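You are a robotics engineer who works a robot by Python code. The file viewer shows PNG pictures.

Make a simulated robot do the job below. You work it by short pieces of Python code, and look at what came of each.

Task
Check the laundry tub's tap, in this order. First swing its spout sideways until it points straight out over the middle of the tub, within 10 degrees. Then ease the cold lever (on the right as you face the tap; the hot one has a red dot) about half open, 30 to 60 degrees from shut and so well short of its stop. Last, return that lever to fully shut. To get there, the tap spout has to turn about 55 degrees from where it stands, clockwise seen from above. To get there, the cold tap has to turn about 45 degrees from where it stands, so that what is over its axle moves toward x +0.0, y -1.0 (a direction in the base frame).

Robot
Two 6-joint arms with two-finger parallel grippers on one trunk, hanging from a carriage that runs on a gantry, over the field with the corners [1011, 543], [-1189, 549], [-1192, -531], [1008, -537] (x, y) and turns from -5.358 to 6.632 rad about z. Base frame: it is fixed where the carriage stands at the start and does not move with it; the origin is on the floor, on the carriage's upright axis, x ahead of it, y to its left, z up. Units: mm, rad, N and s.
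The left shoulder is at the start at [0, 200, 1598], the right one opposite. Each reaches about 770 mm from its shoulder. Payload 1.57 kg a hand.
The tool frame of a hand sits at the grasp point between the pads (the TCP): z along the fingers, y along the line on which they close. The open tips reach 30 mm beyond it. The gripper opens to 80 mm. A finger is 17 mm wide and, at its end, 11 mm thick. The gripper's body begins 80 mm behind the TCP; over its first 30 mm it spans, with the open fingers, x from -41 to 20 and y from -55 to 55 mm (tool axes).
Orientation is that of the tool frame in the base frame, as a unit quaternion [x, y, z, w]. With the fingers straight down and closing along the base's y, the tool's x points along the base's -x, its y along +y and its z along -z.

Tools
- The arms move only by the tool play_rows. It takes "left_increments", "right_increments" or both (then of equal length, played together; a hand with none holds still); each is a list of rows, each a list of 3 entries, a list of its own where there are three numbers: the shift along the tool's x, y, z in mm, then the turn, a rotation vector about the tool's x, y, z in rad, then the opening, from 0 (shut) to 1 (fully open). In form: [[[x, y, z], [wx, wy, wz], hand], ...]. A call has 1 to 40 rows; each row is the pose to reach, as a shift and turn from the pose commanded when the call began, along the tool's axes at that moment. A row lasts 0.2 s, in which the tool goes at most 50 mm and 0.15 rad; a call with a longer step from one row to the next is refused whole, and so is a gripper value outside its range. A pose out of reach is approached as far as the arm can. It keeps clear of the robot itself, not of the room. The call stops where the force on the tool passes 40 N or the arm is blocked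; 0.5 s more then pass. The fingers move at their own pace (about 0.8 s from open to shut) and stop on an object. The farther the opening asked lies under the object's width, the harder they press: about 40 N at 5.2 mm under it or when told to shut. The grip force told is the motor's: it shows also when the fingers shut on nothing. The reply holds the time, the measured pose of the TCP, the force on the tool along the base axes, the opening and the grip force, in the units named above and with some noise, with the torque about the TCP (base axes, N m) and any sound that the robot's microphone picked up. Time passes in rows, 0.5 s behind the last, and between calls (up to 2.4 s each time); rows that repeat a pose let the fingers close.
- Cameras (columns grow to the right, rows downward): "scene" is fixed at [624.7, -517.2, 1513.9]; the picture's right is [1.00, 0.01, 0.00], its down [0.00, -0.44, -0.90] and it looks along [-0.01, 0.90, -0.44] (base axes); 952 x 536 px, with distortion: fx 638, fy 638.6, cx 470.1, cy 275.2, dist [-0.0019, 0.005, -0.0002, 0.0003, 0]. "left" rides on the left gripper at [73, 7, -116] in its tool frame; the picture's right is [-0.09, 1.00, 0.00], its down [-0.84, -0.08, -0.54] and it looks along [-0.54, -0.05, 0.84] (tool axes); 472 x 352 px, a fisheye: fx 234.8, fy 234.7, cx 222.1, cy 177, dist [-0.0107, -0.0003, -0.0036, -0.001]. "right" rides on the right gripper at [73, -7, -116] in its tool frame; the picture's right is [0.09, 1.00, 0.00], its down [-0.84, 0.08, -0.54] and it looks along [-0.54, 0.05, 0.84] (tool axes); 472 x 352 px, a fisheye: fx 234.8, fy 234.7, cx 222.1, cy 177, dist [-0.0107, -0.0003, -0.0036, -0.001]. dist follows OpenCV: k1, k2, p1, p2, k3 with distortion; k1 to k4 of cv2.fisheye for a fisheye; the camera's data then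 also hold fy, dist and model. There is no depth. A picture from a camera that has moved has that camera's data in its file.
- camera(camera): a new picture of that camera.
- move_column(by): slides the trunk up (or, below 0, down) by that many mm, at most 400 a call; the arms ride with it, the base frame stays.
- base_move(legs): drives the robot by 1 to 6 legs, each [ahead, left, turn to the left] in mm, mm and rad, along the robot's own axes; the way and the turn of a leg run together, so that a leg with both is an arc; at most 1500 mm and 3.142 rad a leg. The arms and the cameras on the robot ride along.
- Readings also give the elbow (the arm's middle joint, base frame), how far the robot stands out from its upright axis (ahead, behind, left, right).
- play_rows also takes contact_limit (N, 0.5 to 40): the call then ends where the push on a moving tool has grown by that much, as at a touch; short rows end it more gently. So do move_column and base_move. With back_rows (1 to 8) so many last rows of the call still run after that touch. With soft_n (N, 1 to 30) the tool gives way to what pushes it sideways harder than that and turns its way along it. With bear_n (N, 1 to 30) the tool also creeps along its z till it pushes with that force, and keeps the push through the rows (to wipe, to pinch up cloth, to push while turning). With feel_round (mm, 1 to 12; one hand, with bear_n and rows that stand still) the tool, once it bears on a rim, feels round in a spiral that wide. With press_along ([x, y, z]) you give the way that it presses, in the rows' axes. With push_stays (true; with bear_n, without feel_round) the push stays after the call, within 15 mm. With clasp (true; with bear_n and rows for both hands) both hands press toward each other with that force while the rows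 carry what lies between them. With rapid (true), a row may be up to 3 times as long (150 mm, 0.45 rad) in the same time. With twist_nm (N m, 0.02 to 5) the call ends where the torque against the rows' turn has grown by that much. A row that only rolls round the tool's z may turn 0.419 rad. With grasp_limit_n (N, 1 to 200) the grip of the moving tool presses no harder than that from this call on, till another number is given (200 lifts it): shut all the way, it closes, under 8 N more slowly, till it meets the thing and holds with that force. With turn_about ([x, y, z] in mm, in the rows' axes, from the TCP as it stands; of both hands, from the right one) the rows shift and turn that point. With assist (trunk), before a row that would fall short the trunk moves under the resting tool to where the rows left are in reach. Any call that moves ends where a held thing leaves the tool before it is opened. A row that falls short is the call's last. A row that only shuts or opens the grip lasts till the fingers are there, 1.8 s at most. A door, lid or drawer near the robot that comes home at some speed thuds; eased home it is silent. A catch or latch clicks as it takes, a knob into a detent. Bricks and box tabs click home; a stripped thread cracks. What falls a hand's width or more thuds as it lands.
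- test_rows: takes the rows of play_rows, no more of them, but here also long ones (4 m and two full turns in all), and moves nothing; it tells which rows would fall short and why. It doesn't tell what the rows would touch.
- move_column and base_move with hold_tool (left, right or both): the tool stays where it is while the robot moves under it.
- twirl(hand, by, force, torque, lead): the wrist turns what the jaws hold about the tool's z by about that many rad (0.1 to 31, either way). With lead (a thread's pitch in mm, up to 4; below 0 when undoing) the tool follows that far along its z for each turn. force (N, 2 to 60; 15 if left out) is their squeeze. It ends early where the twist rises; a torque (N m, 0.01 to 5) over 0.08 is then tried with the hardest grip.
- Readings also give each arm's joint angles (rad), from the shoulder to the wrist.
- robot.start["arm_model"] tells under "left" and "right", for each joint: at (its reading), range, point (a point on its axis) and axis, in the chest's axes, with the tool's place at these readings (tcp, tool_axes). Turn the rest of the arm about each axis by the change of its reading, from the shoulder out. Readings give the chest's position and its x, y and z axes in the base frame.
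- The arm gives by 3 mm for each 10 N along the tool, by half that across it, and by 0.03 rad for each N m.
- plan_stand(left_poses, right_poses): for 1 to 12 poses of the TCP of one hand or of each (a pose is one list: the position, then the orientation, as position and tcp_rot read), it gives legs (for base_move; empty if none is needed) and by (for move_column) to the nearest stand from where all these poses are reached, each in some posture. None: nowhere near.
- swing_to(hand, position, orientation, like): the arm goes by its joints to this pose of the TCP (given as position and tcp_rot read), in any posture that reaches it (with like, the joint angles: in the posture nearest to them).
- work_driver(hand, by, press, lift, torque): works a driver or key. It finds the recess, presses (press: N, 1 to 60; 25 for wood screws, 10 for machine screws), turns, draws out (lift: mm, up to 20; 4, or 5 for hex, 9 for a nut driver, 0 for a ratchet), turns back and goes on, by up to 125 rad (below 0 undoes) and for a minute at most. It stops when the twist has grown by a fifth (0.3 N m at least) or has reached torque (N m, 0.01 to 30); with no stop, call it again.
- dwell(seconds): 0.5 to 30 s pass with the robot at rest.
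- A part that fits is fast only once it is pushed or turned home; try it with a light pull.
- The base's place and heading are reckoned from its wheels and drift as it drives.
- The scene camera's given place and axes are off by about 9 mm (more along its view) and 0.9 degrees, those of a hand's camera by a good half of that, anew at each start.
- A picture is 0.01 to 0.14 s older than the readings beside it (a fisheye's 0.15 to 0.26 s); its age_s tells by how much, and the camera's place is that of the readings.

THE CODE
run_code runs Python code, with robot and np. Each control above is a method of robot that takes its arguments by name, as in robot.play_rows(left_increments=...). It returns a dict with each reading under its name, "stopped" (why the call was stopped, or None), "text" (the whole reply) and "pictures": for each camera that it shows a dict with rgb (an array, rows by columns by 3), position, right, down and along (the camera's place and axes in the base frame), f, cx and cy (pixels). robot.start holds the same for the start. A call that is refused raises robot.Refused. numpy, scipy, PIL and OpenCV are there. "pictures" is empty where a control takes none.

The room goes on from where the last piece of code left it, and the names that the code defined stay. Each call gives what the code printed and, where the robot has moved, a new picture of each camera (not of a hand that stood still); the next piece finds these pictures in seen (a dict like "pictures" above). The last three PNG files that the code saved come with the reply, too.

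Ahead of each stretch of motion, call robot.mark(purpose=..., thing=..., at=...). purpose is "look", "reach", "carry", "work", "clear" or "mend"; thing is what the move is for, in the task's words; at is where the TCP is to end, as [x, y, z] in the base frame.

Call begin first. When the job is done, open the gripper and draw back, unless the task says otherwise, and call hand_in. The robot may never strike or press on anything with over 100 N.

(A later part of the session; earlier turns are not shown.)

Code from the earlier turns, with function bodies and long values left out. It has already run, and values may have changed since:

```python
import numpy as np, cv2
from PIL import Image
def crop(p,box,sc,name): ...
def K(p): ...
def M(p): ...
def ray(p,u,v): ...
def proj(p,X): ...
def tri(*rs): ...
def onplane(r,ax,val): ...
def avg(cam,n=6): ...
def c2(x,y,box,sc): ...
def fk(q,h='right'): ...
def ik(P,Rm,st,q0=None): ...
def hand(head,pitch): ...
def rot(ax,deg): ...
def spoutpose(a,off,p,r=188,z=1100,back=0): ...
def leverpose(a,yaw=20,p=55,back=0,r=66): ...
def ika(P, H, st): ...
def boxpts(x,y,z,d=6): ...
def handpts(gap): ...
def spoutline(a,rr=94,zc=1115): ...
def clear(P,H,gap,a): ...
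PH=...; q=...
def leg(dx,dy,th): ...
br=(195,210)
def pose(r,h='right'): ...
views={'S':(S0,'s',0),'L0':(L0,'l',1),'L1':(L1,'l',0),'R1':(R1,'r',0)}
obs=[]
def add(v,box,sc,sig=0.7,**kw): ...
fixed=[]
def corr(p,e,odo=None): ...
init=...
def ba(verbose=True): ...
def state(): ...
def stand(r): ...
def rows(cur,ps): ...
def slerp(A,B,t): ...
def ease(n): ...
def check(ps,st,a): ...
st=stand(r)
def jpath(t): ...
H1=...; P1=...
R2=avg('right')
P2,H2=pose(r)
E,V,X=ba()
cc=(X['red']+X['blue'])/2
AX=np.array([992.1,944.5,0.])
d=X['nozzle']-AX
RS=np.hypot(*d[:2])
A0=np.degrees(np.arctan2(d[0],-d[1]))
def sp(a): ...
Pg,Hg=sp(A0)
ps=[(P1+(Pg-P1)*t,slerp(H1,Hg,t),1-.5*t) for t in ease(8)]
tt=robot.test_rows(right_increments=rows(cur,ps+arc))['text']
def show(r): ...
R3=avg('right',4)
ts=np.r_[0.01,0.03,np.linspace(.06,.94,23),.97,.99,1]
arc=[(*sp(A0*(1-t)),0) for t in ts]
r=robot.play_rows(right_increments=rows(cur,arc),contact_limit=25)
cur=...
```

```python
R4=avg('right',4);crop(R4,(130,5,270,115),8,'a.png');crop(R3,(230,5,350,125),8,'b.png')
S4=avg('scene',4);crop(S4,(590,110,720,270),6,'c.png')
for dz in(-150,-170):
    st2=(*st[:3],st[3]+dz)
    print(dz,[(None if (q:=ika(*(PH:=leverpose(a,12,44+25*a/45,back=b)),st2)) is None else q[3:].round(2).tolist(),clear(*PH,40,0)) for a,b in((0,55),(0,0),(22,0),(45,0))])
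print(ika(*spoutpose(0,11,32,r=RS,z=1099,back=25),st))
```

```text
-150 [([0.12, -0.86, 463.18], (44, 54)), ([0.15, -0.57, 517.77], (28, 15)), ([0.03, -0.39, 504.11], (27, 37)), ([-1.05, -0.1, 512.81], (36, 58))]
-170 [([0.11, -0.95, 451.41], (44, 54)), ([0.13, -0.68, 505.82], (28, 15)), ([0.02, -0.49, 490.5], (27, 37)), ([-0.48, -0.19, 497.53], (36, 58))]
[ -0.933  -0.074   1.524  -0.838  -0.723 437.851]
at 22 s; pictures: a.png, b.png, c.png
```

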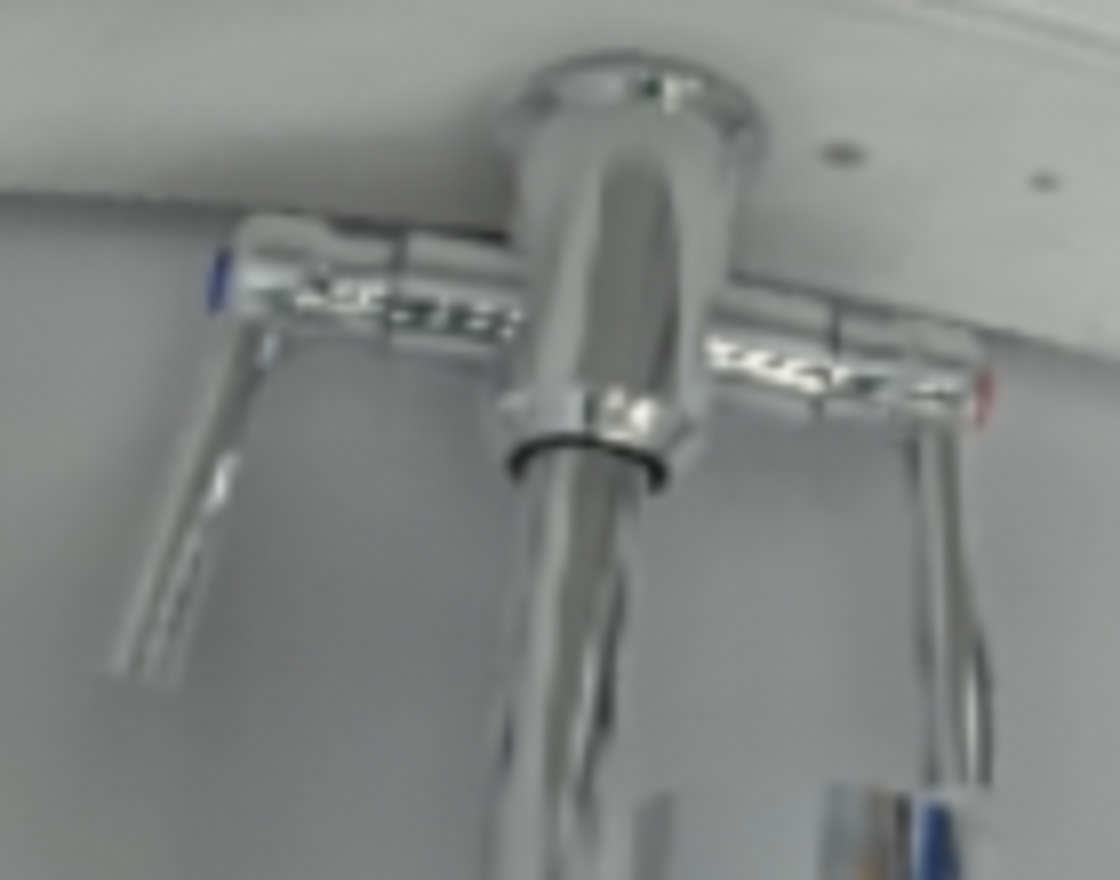

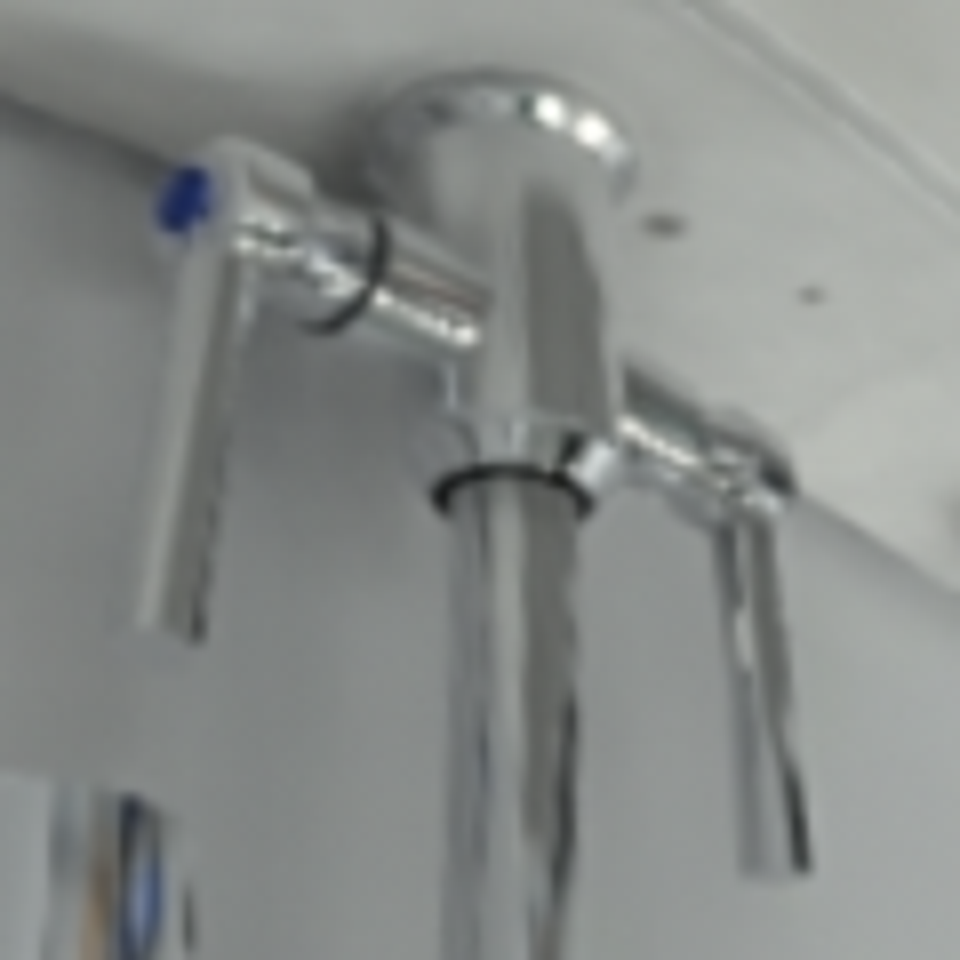

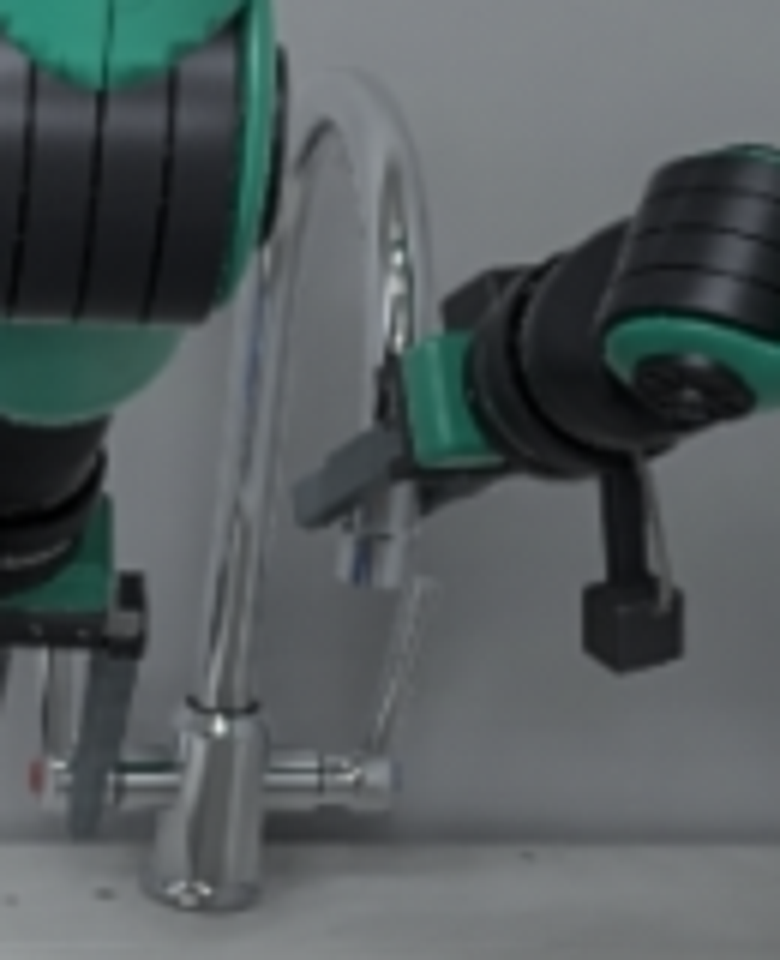

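```python
views['R3']=(R3,'r',0);views['R4']=(R4,'r',0)
add('R4',(130,5),8,0.6,blue=(217,281),red=(982,396),coldtip=(140,682),speck=(842,153),speck2=(1044,181),coldring=(396,290),hotring=(826,362),coldroot=(240,352))
add('R3',(230,5),8,0.6,blue=(184,201),coldtip=(165,635),hottip=(775,872),speck=(663,224),speck2=(810,295),coldring=(345,272),coldroot=(210,285))
init['coldroot']=[1058,944,925]
E,V,X=ba()
cc=(X['red']+X['blue'])/2;print(cc)
nz=onplane(ray(V['S'],*c2(370,580,(590,110),6)),2,X['nozzle'][2]);print(nz,np.degrees(np.arctan2(nz[0]-cc[0],cc[1]-nz[1])))
d=X['coldtip']-X['coldroot'];print(np.degrees(np.arctan2(d[:2],d[2])))
```

```text
cost 29.697394344809958 {'s': array([ 1.395, -8.248,  5.919, -0.001, -0.005,  0.007]), 'l': array([ 0.053, -9.87 ,  6.674,  0.009,  0.002,  0.004]), 'r': array([-3.055,  0.476,  9.698, -0.002,  0.   , -0.005])} [-1.063 -0.67  -0.   ]
blue [1066.2  947.2  910.4] [0.9 1.6 1.2]
coldring [1033.2  945.9  910.7] [0.9 1.6 1.3]
coldroot [1059.3  949.1  924.7] [1.2 2.2 1.6]
coldtip [1066.   946.8  993.1] [1.  1.6 1. ]
hotring [949.9 946.1 910.8] [0.9 1.7 1.3]
hottip [918.2 947.7 993.3] [1.  1.6 1. ]
nozzle [1148.5  839.6 1061.4] [1.  1.9 1.1]
red [918.3 946.6 910.4] [0.9 1.6 1.2]
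speck [950.7 943.9 858.7] [0.9 1.8 1.5]
speck2 [910.5 936.3 859.2] [1.  1.9 1.5]
speck3 [1137.7  986.7  856.6] [ 3.8 10.5  5.6]
[992.238 946.854 910.415]
[ 991.442  761.767 1061.43 ] -0.24632410708472507
[ 5.621 -1.923]
at 22 s; pictures: none, as the robot has not moved
```

```python
robot.mark(purpose="clear",thing="tap spout",at=[995,741,1108])
Pc,Hc=cur
ps=[(Pc,Hc,.6)]+[(Pc-b*Hc[:,2],Hc,.6) for b in(5,13,18)]
r=robot.play_rows(right_increments=rows(cur,ps));print(r['stopped'],r['right_finger_gap'],r['right_force'])
if r['stopped'] is None and r['right_finger_gap']>42:
    robot.mark(purpose="reach",thing="cold lever",at=[1064,947,974])
    r=robot.move_column(by=-170);print(r['stopped'],r['text'])
```

```text
None 47.8 [-0.5, -0.2, 0.3]
None time_s: 25.8
left_position: [851.6, 750.0, 831.5]
left_tcp_rot: [-0.642, 0.725, 0.164, 0.186]
left_force: [0.2, -0.6, -0.6]
left_wrist_torque: [0.01, 0.02, 0.0]
left_finger_gap: 79.9
left_grasp_force: 0.0
left_joint angles: [0.0, -0.126, 0.0, 1.428, 0.0, -0.801, 0.0]
left_elbow: [810.6, 425.1, 1122.0]
right_position: [994.5, 740.5, 939.3]
right_tcp_rot: [0.676, -0.556, -0.375, -0.307]
right_force: [0.0, -0.6, 0.1]
right_wrist_torque: [0.02, -0.02, -0.01]
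right_finger_gap: 47.8
right_grasp_force: 0.0
right_joint angles: [-0.922, -0.052, 0.0, 1.487, -0.841, -0.703, 1.059]
right_elbow: [1194.7, 394.2, 1124.5]
trunk travel left (down, up): [-427.0, 209.0]
robot x, y, heading: [1006.7, 404.9, 1.444]
stands out: [369.0, 94.0, 263.0, 288.0]
chest position: [1009.4, 406.0, 1428.0]
chest axes: [[0.1225, 0.9925, 0.0], [-0.9925, 0.1225, 0.0], [0.0, 0.0, 1.0]]
at 26 s; pictures: scene, right, left
```

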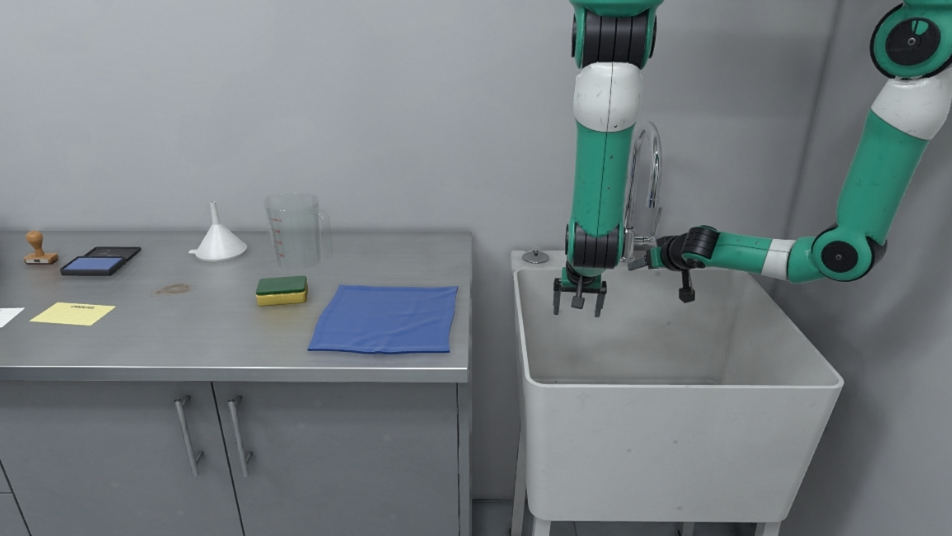

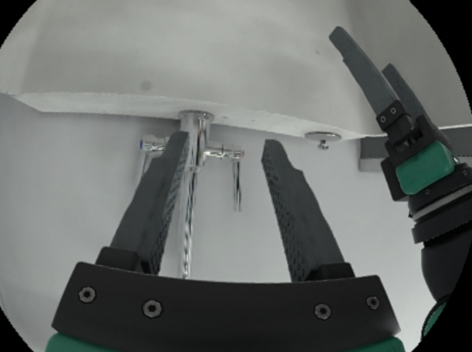

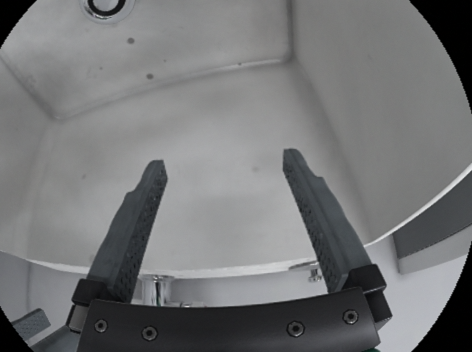

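```python
print('deck back',onplane(ray(V['R4'],*c2(100,195,(130,5),8)),2,858.7),onplane(ray(V['R1'],*c2(50,372,br,8)),2,858.7))
R5=avg('right',4);crop(R5,(125,95,255,225),8,'a.png')
print({n:((proj(corr(R5,E['r']),X[n])[0]+.5-[125,95])*8).round() for n in ('blue','red','hottip')})
HUB=np.array([1057.8,947,910.4])
def lv(a,back=4,r_=64):
    T=rot([1,0,0],a)@rot([0,1,0],5.7);H=T@hand(102,44+23*a/45);return HUB+T@[0,0,r_]-back*H[:,2],H
st=stand(r);cur=(pose(r)[0],Hc)
Pa,Ha=cur;Pl,Hl=lv(0)
C1=np.array([1085,745,960.]);C2=Pl+np.array([24,-105,22.])
ps=[((1-t)**3*Pa+3*t*(1-t)**2*C1+3*t*t*(1-t)*C2+t**3*Pl,slerp(Ha,Hl,t*t*(2-t)),.6-.17*t) for t in ease(17)]
check(ps,st,0);arc=[(*lv(45*t),.13) for t in ease(12)];check(arc[::3]+arc[-1:],st,0)
print(robot.test_rows(right_increments=rows(cur,ps+arc))['text'])
```

```text
deck back [1103.309  997.898  858.7  ] [1091.36   997.228  858.7  ]
{'blue': array([130., 414.]), 'red': array([945., 493.]), 'hottip': array([905., 937.])}
[997. 741. 940.] [ -0.91  -0.06   1.49  -0.84  -0.7  442.5 ] (68, 213)
[1005.  741.  942.] [ -0.89  -0.07   1.52  -0.81  -0.69 438.36] (67, 212)
[1015.  743.  945.] [ -0.85  -0.1    1.56  -0.77  -0.67 432.46] (66, 210)
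[1028.  747.  949.] [ -0.8   -0.12   1.6   -0.69  -0.65 425.79] (61, 206)
[1040.  754.  954.] [ -0.73  -0.13   1.64  -0.59  -0.64 419.44] (54, 200)
[1052.  764.  960.] [ -0.65  -0.12   1.67  -0.47  -0.64 414.54] (44, 190)
[1062.  778.  966.] [ -0.58  -0.1    1.68  -0.34  -0.65 412.21] (34, 176)
[1070.  795.  971.] [ -0.52  -0.05   1.67  -0.22  -0.69 413.4 ] (28, 159)
[1075.  815.  976.] [ -0.46   0.01   1.64  -0.13  -0.72 418.68] (31, 140)
[1077.  836.  980.] [ -0.42   0.08   1.58  -0.06  -0.76 428.09] (38, 119)
[1077.  859.  983.] [ -0.39   0.16   1.5   -0.01  -0.78 441.02] (44, 97)
[1076.  881.  983.] [ -0.37   0.25   1.4    0.02  -0.78 456.29] (47, 75)
[1073.  901.  983.] [ -0.36   0.33   1.29   0.04  -0.76 472.34] (39, 55)
[1070.  918.  981.] [ -0.36   0.41   1.16   0.06  -0.73 487.48] (32, 38)
[1068.  932.  979.] [ -0.35   0.47   1.05   0.08  -0.69 500.03] (30, 24)
[1066.  941.  977.] [ -0.35   0.52   0.97   0.09  -0.66 508.45] (29, 16)
[1065.  944.  977.] [ -0.35   0.54   0.93   0.09  -0.65 511.5 ] (28, 13)
[1065.  943.  977.] [ -0.35   0.53   0.94   0.09  -0.64 510.52] (40, 16)
[1065.  931.  975.] [ -0.37   0.43   1.04   0.03  -0.55 501.25] (39, 27)
[1065.  914.  969.] [ -0.41   0.33   1.08  -0.14  -0.36 497.48] (38, 43)
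[1065.  901.  960.] [ -0.44   0.28   1.01  -0.71  -0.17 504.68] (40, 55)
[1065.  898.  957.] [ -0.44   0.28   0.97  -1.1   -0.14 507.89] (40, 57)
every row is in reach
at 26 s; pictures: scene, a.png
```

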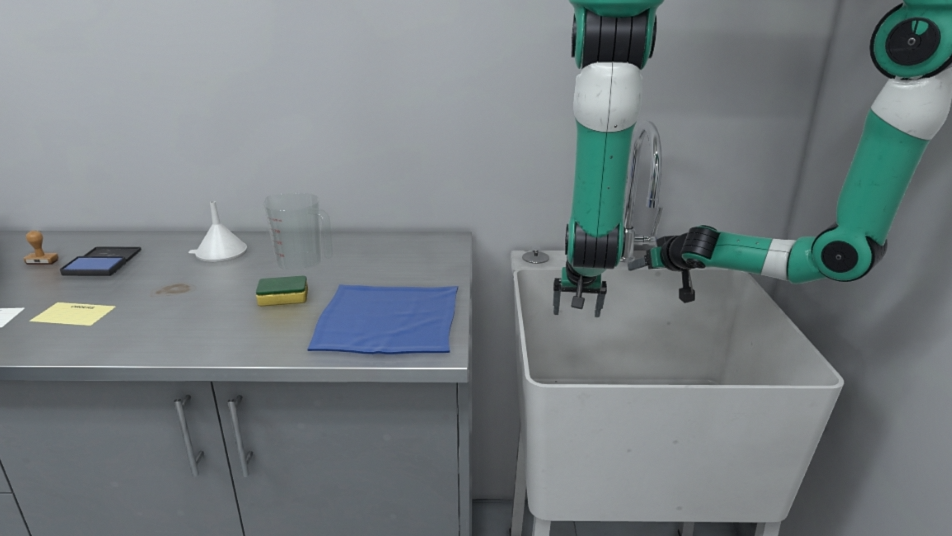

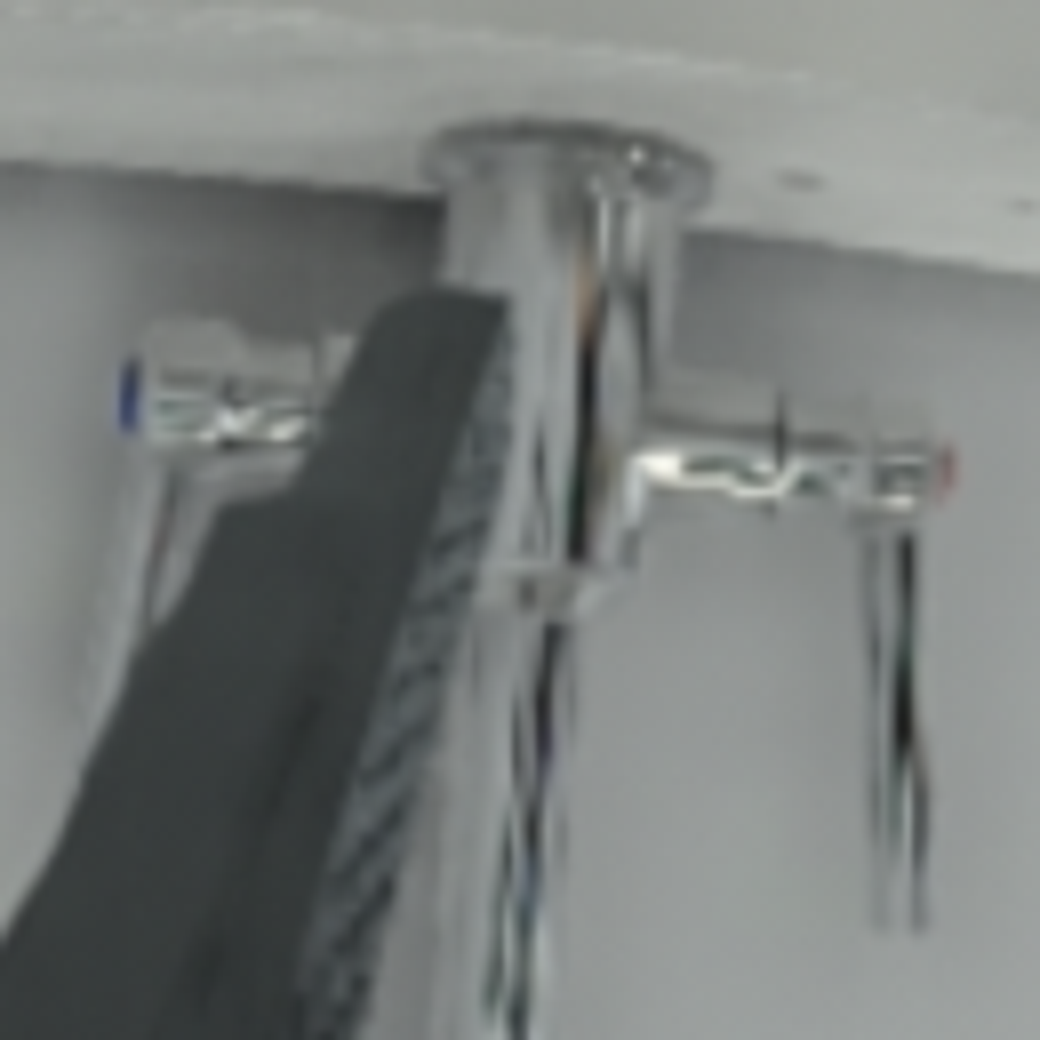

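```python
def lv(a,back=3,r_=63):
    T=rot([1,0,0],a)@rot([0,1,0],5.7);H=T@hand(104+4*a/45,48+26*a/45);return HUB+T@[0,0,r_]-back*H[:,2],H
Pl,Hl=lv(0)
C1=np.array([1097,745,958.]);C2=Pl+np.array([29,-105,20.])
ps=[((1-t)**3*Pa+3*t*(1-t)**2*C1+3*t*t*(1-t)*C2+t**3*Pl,slerp(Ha,Hl,t*t*(2-t)),.6-.17*t) for t in ease(17)]
cl=np.array([clear(p,h,g*80,0) for p,h,g in ps]);print(cl.min(0),min(ika(p,h,st)[4] for p,h,g in ps))
arc=[(*lv(45*t),.13) for t in ease(12)];check(arc[::3]+arc[-1:],st,0)
tt=robot.test_rows(right_increments=rows(cur,ps+arc))['text'];print(tt)
if 'would fall short' not in tt and cl[:,0].min()>24:
    robot.mark(purpose="reach",thing="cold lever",at=Pl.round().tolist())
    r=robot.play_rows(right_increments=rows(cur,ps));show(r);cur=(Pl,Hl);print(Pl)
    R6=avg('right',6);crop(R6,(150,60,330,260),5,'a.png')
```

```text
[28 12] -0.8453518020853458
[1065.  944.  975.] [ -0.34   0.58   0.89   0.14  -0.71 515.06] (39, 16)
[1065.  932.  974.] [ -0.35   0.48   1.01   0.1   -0.66 503.84] (38, 26)
[1065.  915.  967.] [ -0.38   0.37   1.1    0.01  -0.52 495.02] (37, 41)
[1065.  903.  959.] [ -0.42   0.3    1.08  -0.19  -0.35 496.58] (40, 53)
[1065.  900.  956.] [ -0.43   0.29   1.07  -0.28  -0.31 498.3 ] (38, 55)
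every row is in reach
None time_s: 29.6
right_position: [1064.7, 945.9, 974.0]
right_tcp_rot: [0.72, -0.585, -0.32, -0.192]
right_force: [0.2, 0.3, 0.1]
right_wrist_torque: [-0.01, -0.01, 0.0]
right_finger_gap: 35.6
right_grasp_force: 0.1
right_joint angles: [-0.335, 0.592, 0.0, 0.869, 0.141, -0.707, -0.066]
right_elbow: [1165.4, 573.6, 1194.5]
right joints allow a turn about the tool's z of: [2.967, -2.967]
trunk travel left (down, up): [-427.0, 209.0]
chest position: [1009.4, 406.0, 1428.1]
[1064.762  945.052  975.259]
at 30 s; pictures: scene, right, a.png
```

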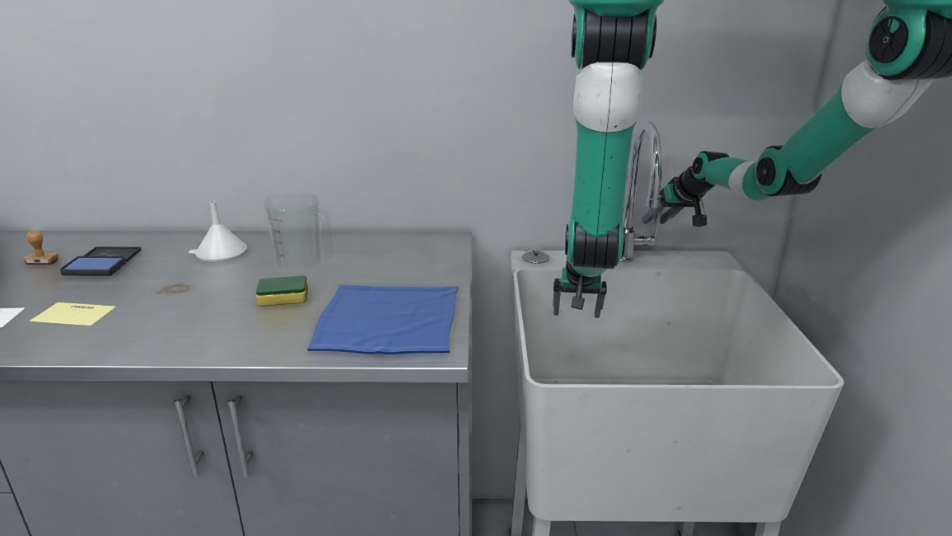

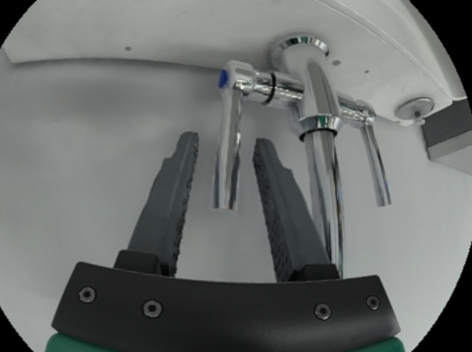

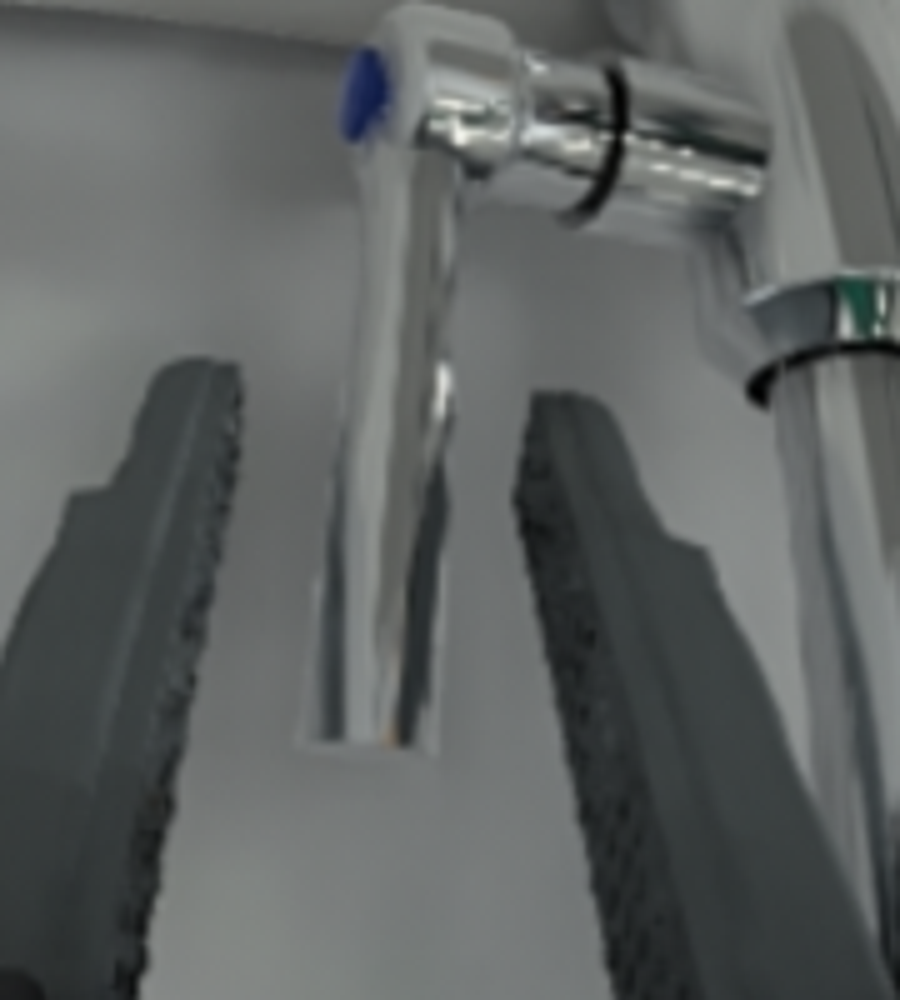

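```python
views['R5']=(R5,'r',0);views['R6']=(R6,'r',0)
add('R5',(125,95),8,0.6,blue=(130,396),red=(948,474),hottip=(900,930),speck=(800,180),speck2=(1022,205))
add('R6',(150,60),5,0.7,blue=(365,95),coldtip=(368,745),coldring=(588,143))
add('R6',(0,0),1,0.8,speck=(336.5,62.5),speck2=(366,72),hottip=(384,205),speck3=(128.5,49))
E,V,X=ba()
r=robot.play_rows(right_increments=rows(cur,[(Pl,Hl,0)]),grasp_limit_n=15);show(r)
R7=avg('right',6)
```

```text
cost 38.84770276214166 {'s': array([ 0.961, -8.524,  4.803, -0.001, -0.005,  0.007]), 'l': array([ 0.001, -9.809,  6.492,  0.009,  0.002,  0.004]), 'r': array([-2.139,  0.33 ,  9.829, -0.003, -0.003, -0.008])} [-1.519 -0.986 -0.   ]
blue [1066.3  948.1  909.6] [0.8 1.2 1. ]
coldring [1033.5  947.2  910.4] [0.8 1.3 1.1]
coldroot [1059.8  949.9  924.4] [1.1 2.  1.5]
coldtip [1067.1  947.8  992.9] [0.8 1.3 0.9]
hotring [950.2 947.  910.3] [0.8 1.4 1.1]
hottip [918.6 948.7 993.2] [0.9 1.2 0.9]
nozzle [1148.7  839.5 1061.4] [1.  1.8 1.1]
red [918.3 947.5 909.5] [0.8 1.3 1. ]
speck [951.2 944.7 858. ] [0.8 1.3 1.2]
speck2 [910.8 938.  858.1] [0.9 1.4 1.2]
speck3 [1137.7  986.   856.8] [1.4 3.8 3.1]
None time_s: 32.0
right_position: [1064.9, 946.1, 974.1]
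right_tcp_rot: [0.719, -0.586, -0.321, -0.191]
right_force: [0.8, -0.2, 0.1]
right_mean force: [0.26, 0.09, -0.18]
right_wrist_torque: [-0.08, 0.26, 0.0]
right_finger_gap: 13.1
right_grasp_force: 12.0
right_joint angles: [-0.332, 0.593, 0.0, 0.867, 0.15, -0.707, -0.07]
right_elbow: [1169.3, 575.3, 1195.0]
right joints allow a turn about the tool's z of: [2.967, -2.967]
trunk travel left (down, up): [-427.0, 209.0]
chest position: [1009.5, 406.0, 1428.1]
at 32 s; pictures: scene, right
```

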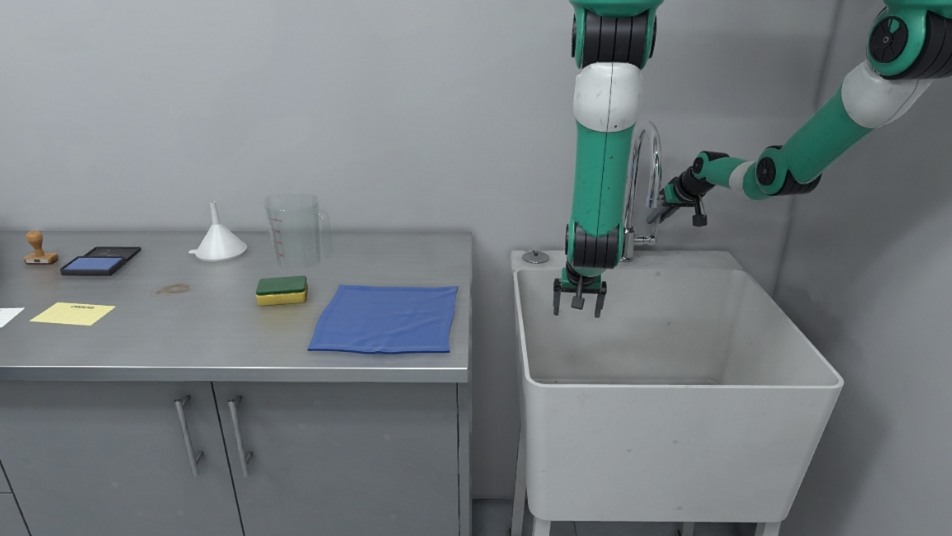

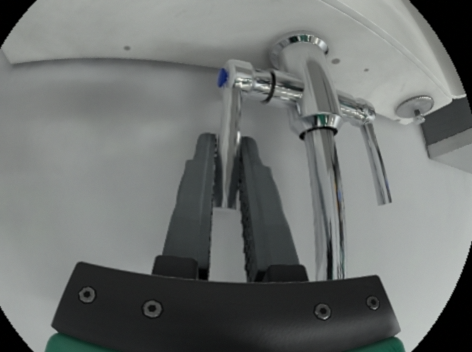

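```python
robot.mark(purpose="work",thing="cold lever",at=lv(46)[0].round().tolist())
arc=[(*lv(46*t),0) for t in ease(14)]
r=robot.play_rows(right_increments=rows(cur,arc),contact_limit=20);show(r)
if r['stopped'] is None: cur=arc[-1][:2]
R8=avg('right',5)
def overlay(p,angs,box,sc,name):
    q=corr(p,E['r']);im=np.array(Image.fromarray(p['rgb']).crop(box).resize(((box[2]-box[0])*sc,(box[3]-box[1])*sc),Image.BICUBIC))
    hb=np.array([1058,*X['blue'][1:]])
    for a in angs:
        u=((proj(q,hb+rot([1,0,0],a)@(X['coldtip']-hb))[0]+.5-box[:2])*sc).astype(int)
        cv2.circle(im,tuple(map(int,u)),3,(255,0,0),-1);cv2.putText(im,str(a),(int(u[0])+8,int(u[1])+4),0,.5,(255,255,0),1)
    for n in('blue','hottip','speck','speck2'):
        u=((proj(q,X[n])[0]+.5-box[:2])*sc).astype(int);cv2.circle(im,tuple(map(int,u)),3,(0,255,0),-1)
    Image.fromarray(im).save(name)
overlay(R8,[0,15,30,45,60],(170,60,400,260),5,'a.png')
S8=avg('scene',4);crop(S8,(600,180,720,290),8,'b.png')
```

```text
None time_s: 35.7
right_position: [1065.6, 902.5, 956.2]
right_tcp_rot: [0.709, -0.479, -0.374, -0.357]
right_force: [8.7, 2.5, 7.0]
right_wrist_torque: [0.07, 0.49, 0.29]
right_finger_gap: 14.4
right_grasp_force: 15.4
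right_joint angles: [-0.422, 0.291, 0.0, 1.056, -0.279, -0.274, 0.14]
right_elbow: [1173.6, 498.4, 1147.8]
right joints allow a turn about the tool's z of: [2.793, -3.142]
trunk travel left (down, up): [-427.0, 209.0]
chest position: [1010.7, 408.2, 1427.1]
at 36 s; pictures: scene, right, a.png, b.png
```

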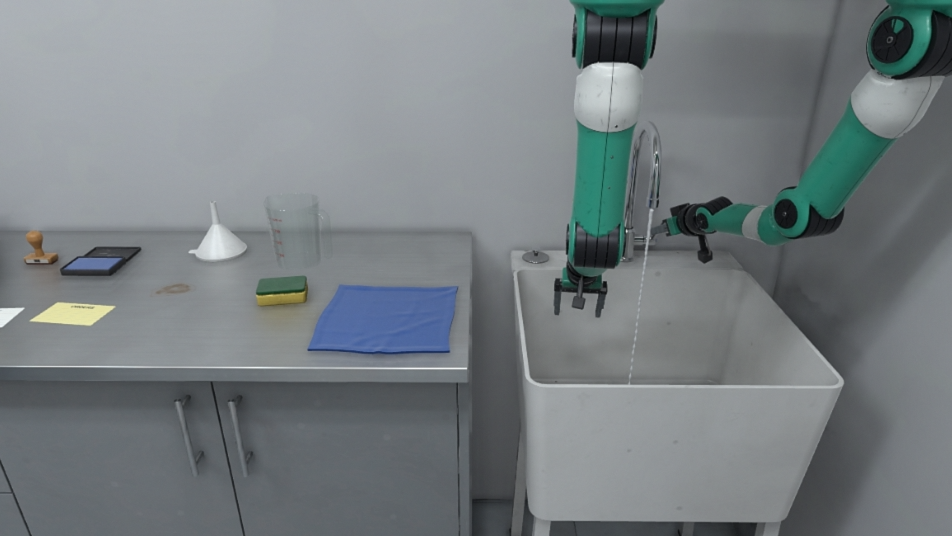

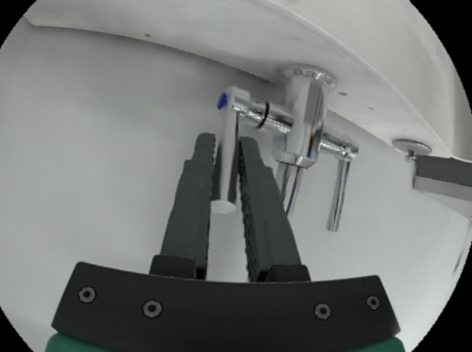

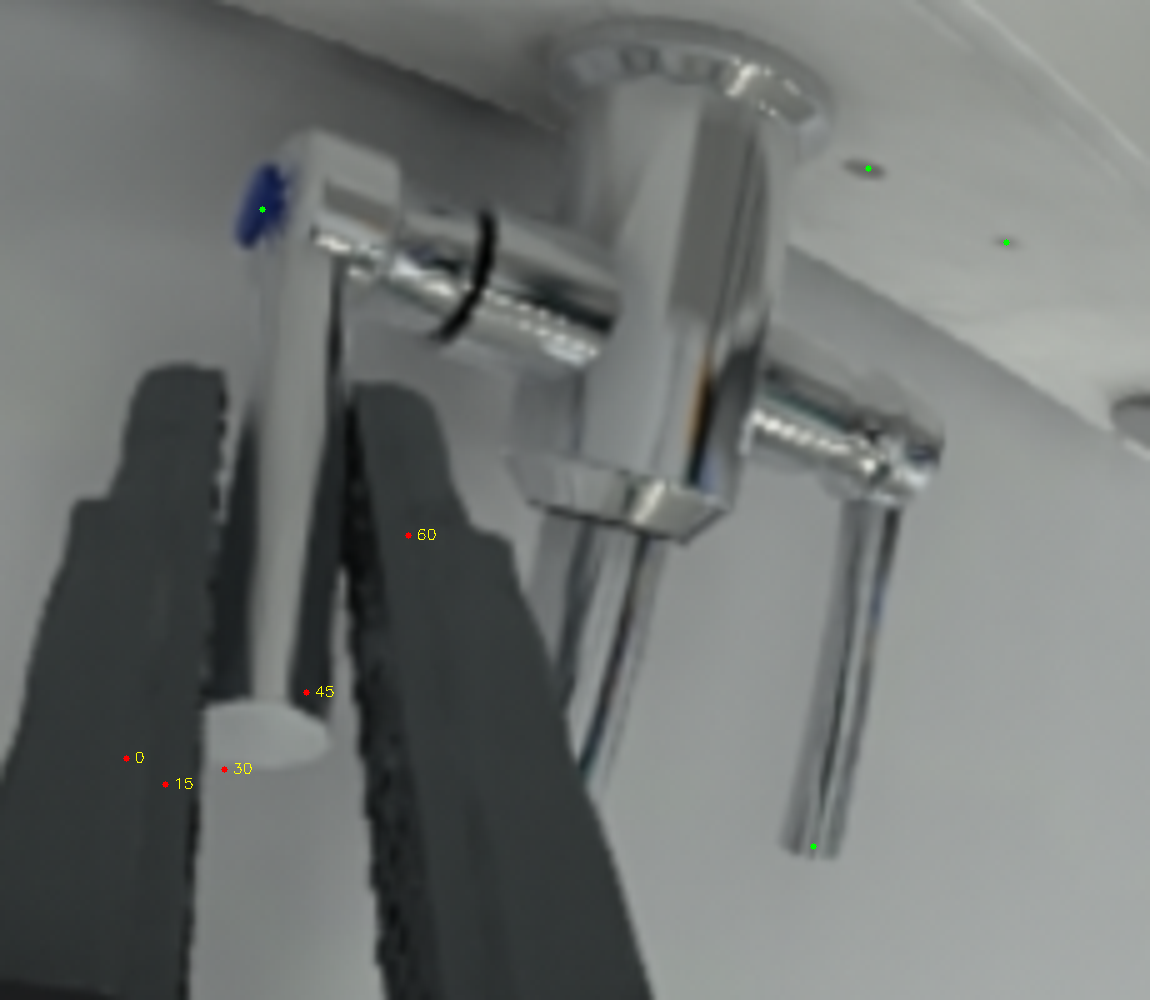

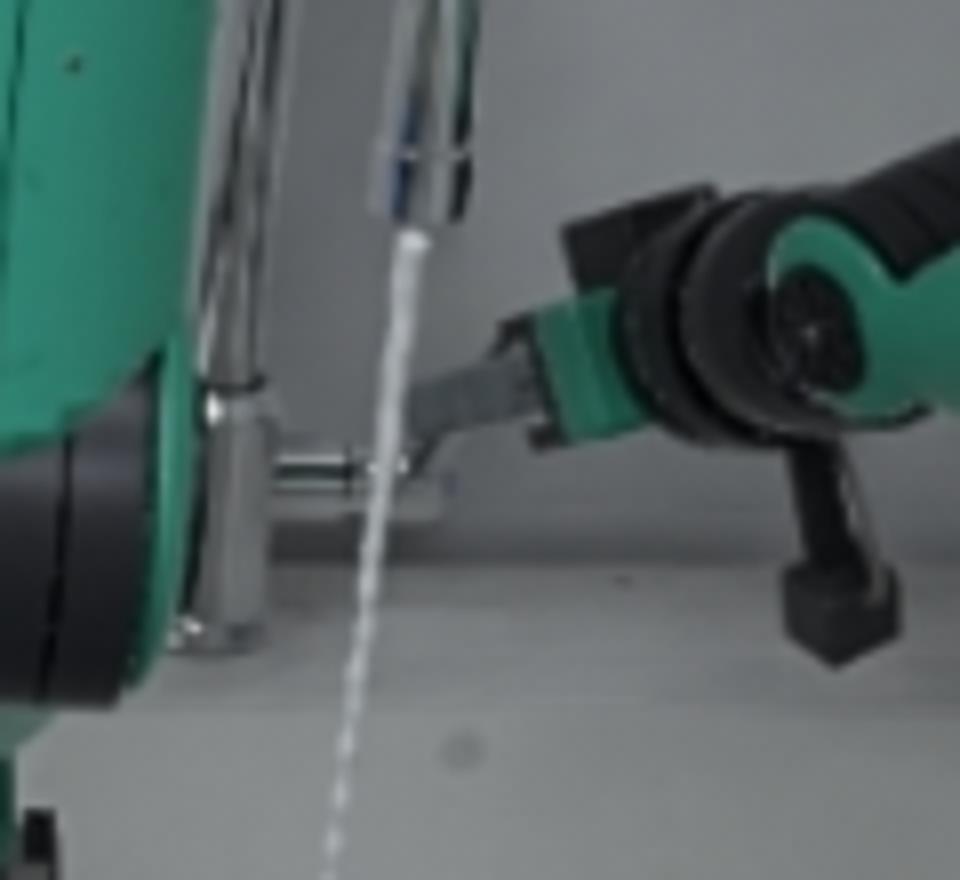

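```python
hb=np.array([1058,*X['blue'][1:]])
def angle(p,px):
    q=corr(p,E['r']);aa=np.arange(-10,80,.25)
    e=[np.linalg.norm(proj(q,hb+rot([1,0,0],a)@(X['coldtip']-hb))[0]-px) for a in aa];i=np.argmin(e);return aa[i],e[i]
print(angle(R8,np.array(c2(256,733,(170,60),5))))
q=corr(R8,E['r'])
for a in(30,34,38,42):
    d=rot([1,0,0],a)@(X['coldtip']-hb);v_=q['position']-hb-d;print(a,'end face aspect',d@v_/np.linalg.norm(d)/np.linalg.norm(v_))
print('seen aspect',68/146)
```

```text
(np.float64(37.5), np.float64(1.825364994864934))
30 end face aspect 0.2931929576202156
34 end face aspect 0.3680312633626675
38 end face aspect 0.443502675315156
42 end face aspect 0.5187819988789693
seen aspect 0.4657534246575342
at 36 s; pictures: none, as the robot has not moved
```

```python
robot.mark(purpose="work",thing="cold lever",at=lv(-4)[0].round().tolist())
def lv2(a):
    if a>=0: return lv(a)
    p,h=lv(0);T=rot([1,0,0],a);return HUB+T@(p-HUB),h
arc=[(*lv2(46-50*t),0) for t in ease(16)]
r=robot.play_rows(right_increments=rows(cur,arc),contact_limit=25);show(r)
if r['stopped'] is None: cur=arc[-1][:2]
R9=avg('right',5)
overlay(R9,[0,5,10],(170,40,400,240),5,'a.png')
S9=avg('scene',4);crop(S9,(600,180,720,290),8,'b.png');print(arc[-1][0])
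```

```text
None time_s: 39.5
right_position: [1065.5, 943.9, 972.1]
right_tcp_rot: [0.722, -0.586, -0.319, -0.185]
right_force: [1.7, -10.3, 1.9]
right_wrist_torque: [-0.22, 0.3, 0.06]
right_finger_gap: 13.1
right_grasp_force: 14.4
right_joint angles: [-0.328, 0.604, 0.0, 0.853, 0.166, -0.714, -0.086]
right_elbow: [1166.0, 577.9, 1193.9]
right joints allow a turn about the tool's z of: [2.967, -2.793]
trunk travel left (down, up): [-427.0, 209.0]
chest position: [1008.4, 405.0, 1426.9]
[1064.762  949.581  975.237]
at 40 s; pictures: scene, right, a.png, b.png
```

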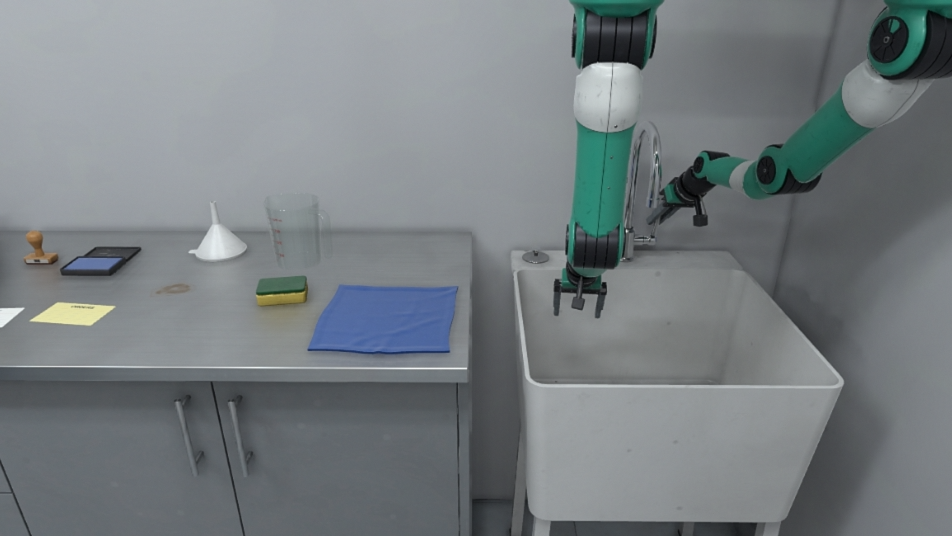

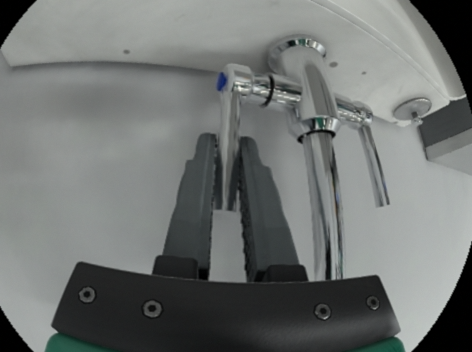

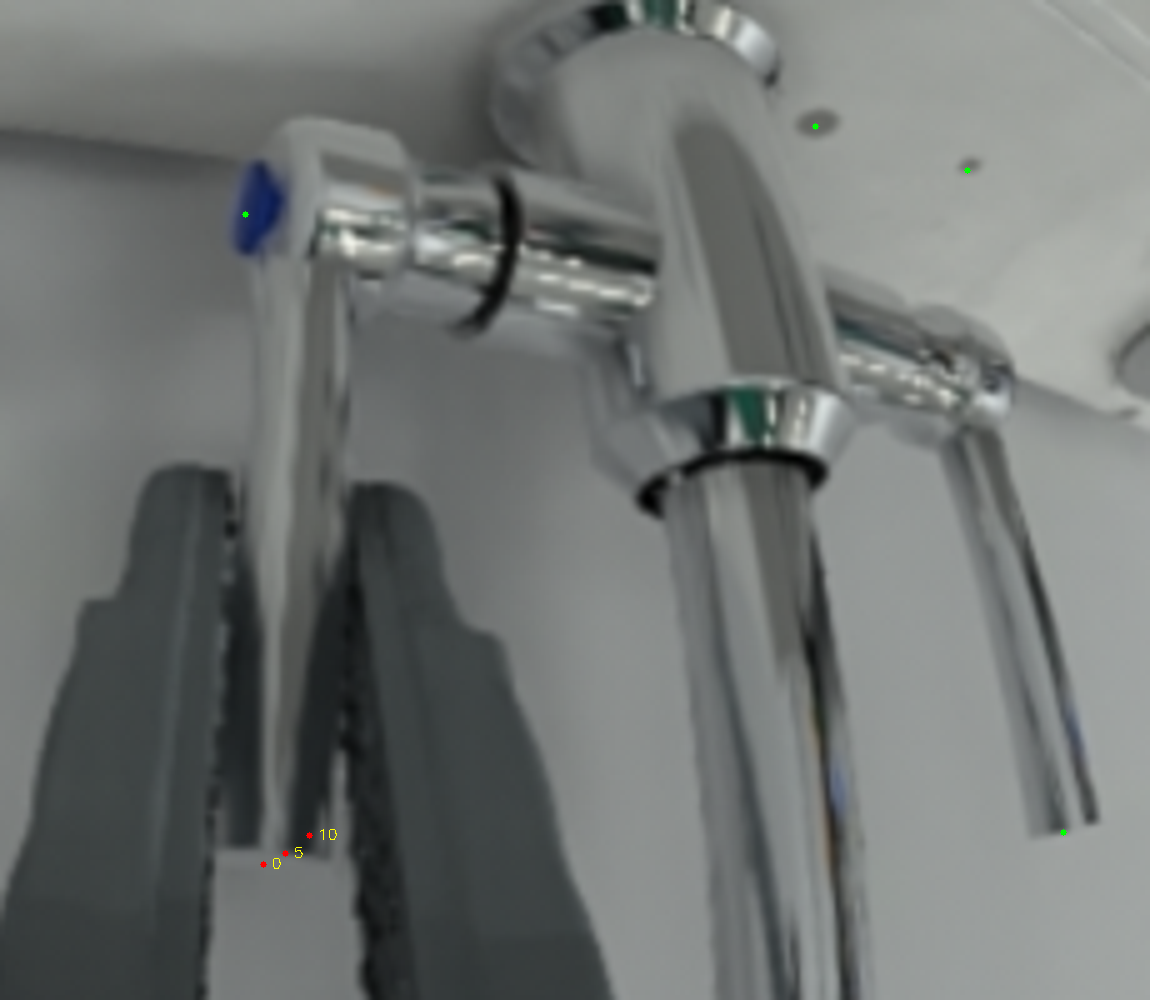

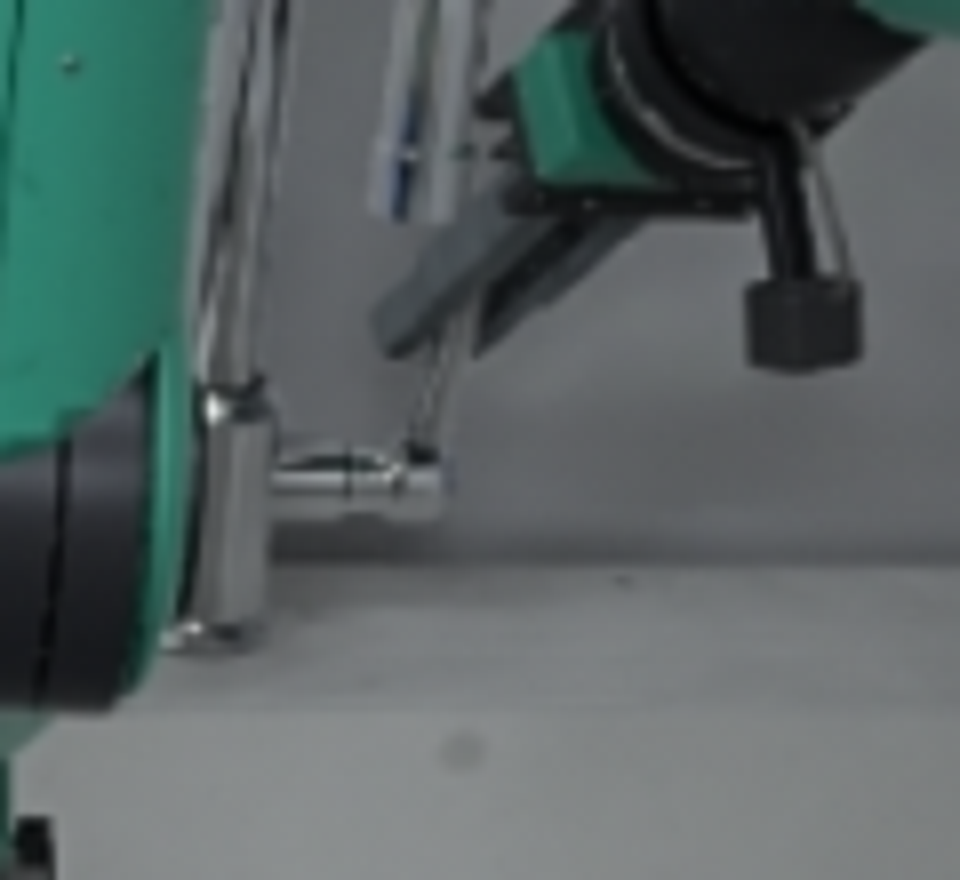

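```python
overlay(R7,[0,5,10],(195,50,295,225),6,'a.png');overlay(R9,[0,5,10],(195,50,295,225),6,'b.png')
Image.fromarray(np.hstack([np.array(Image.open('a.png')),np.array(Image.open('b.png'))])).save('c.png')
import os;os.remove('a.png');os.remove('b.png')
```

```text
at 40 s; pictures: c.png
```

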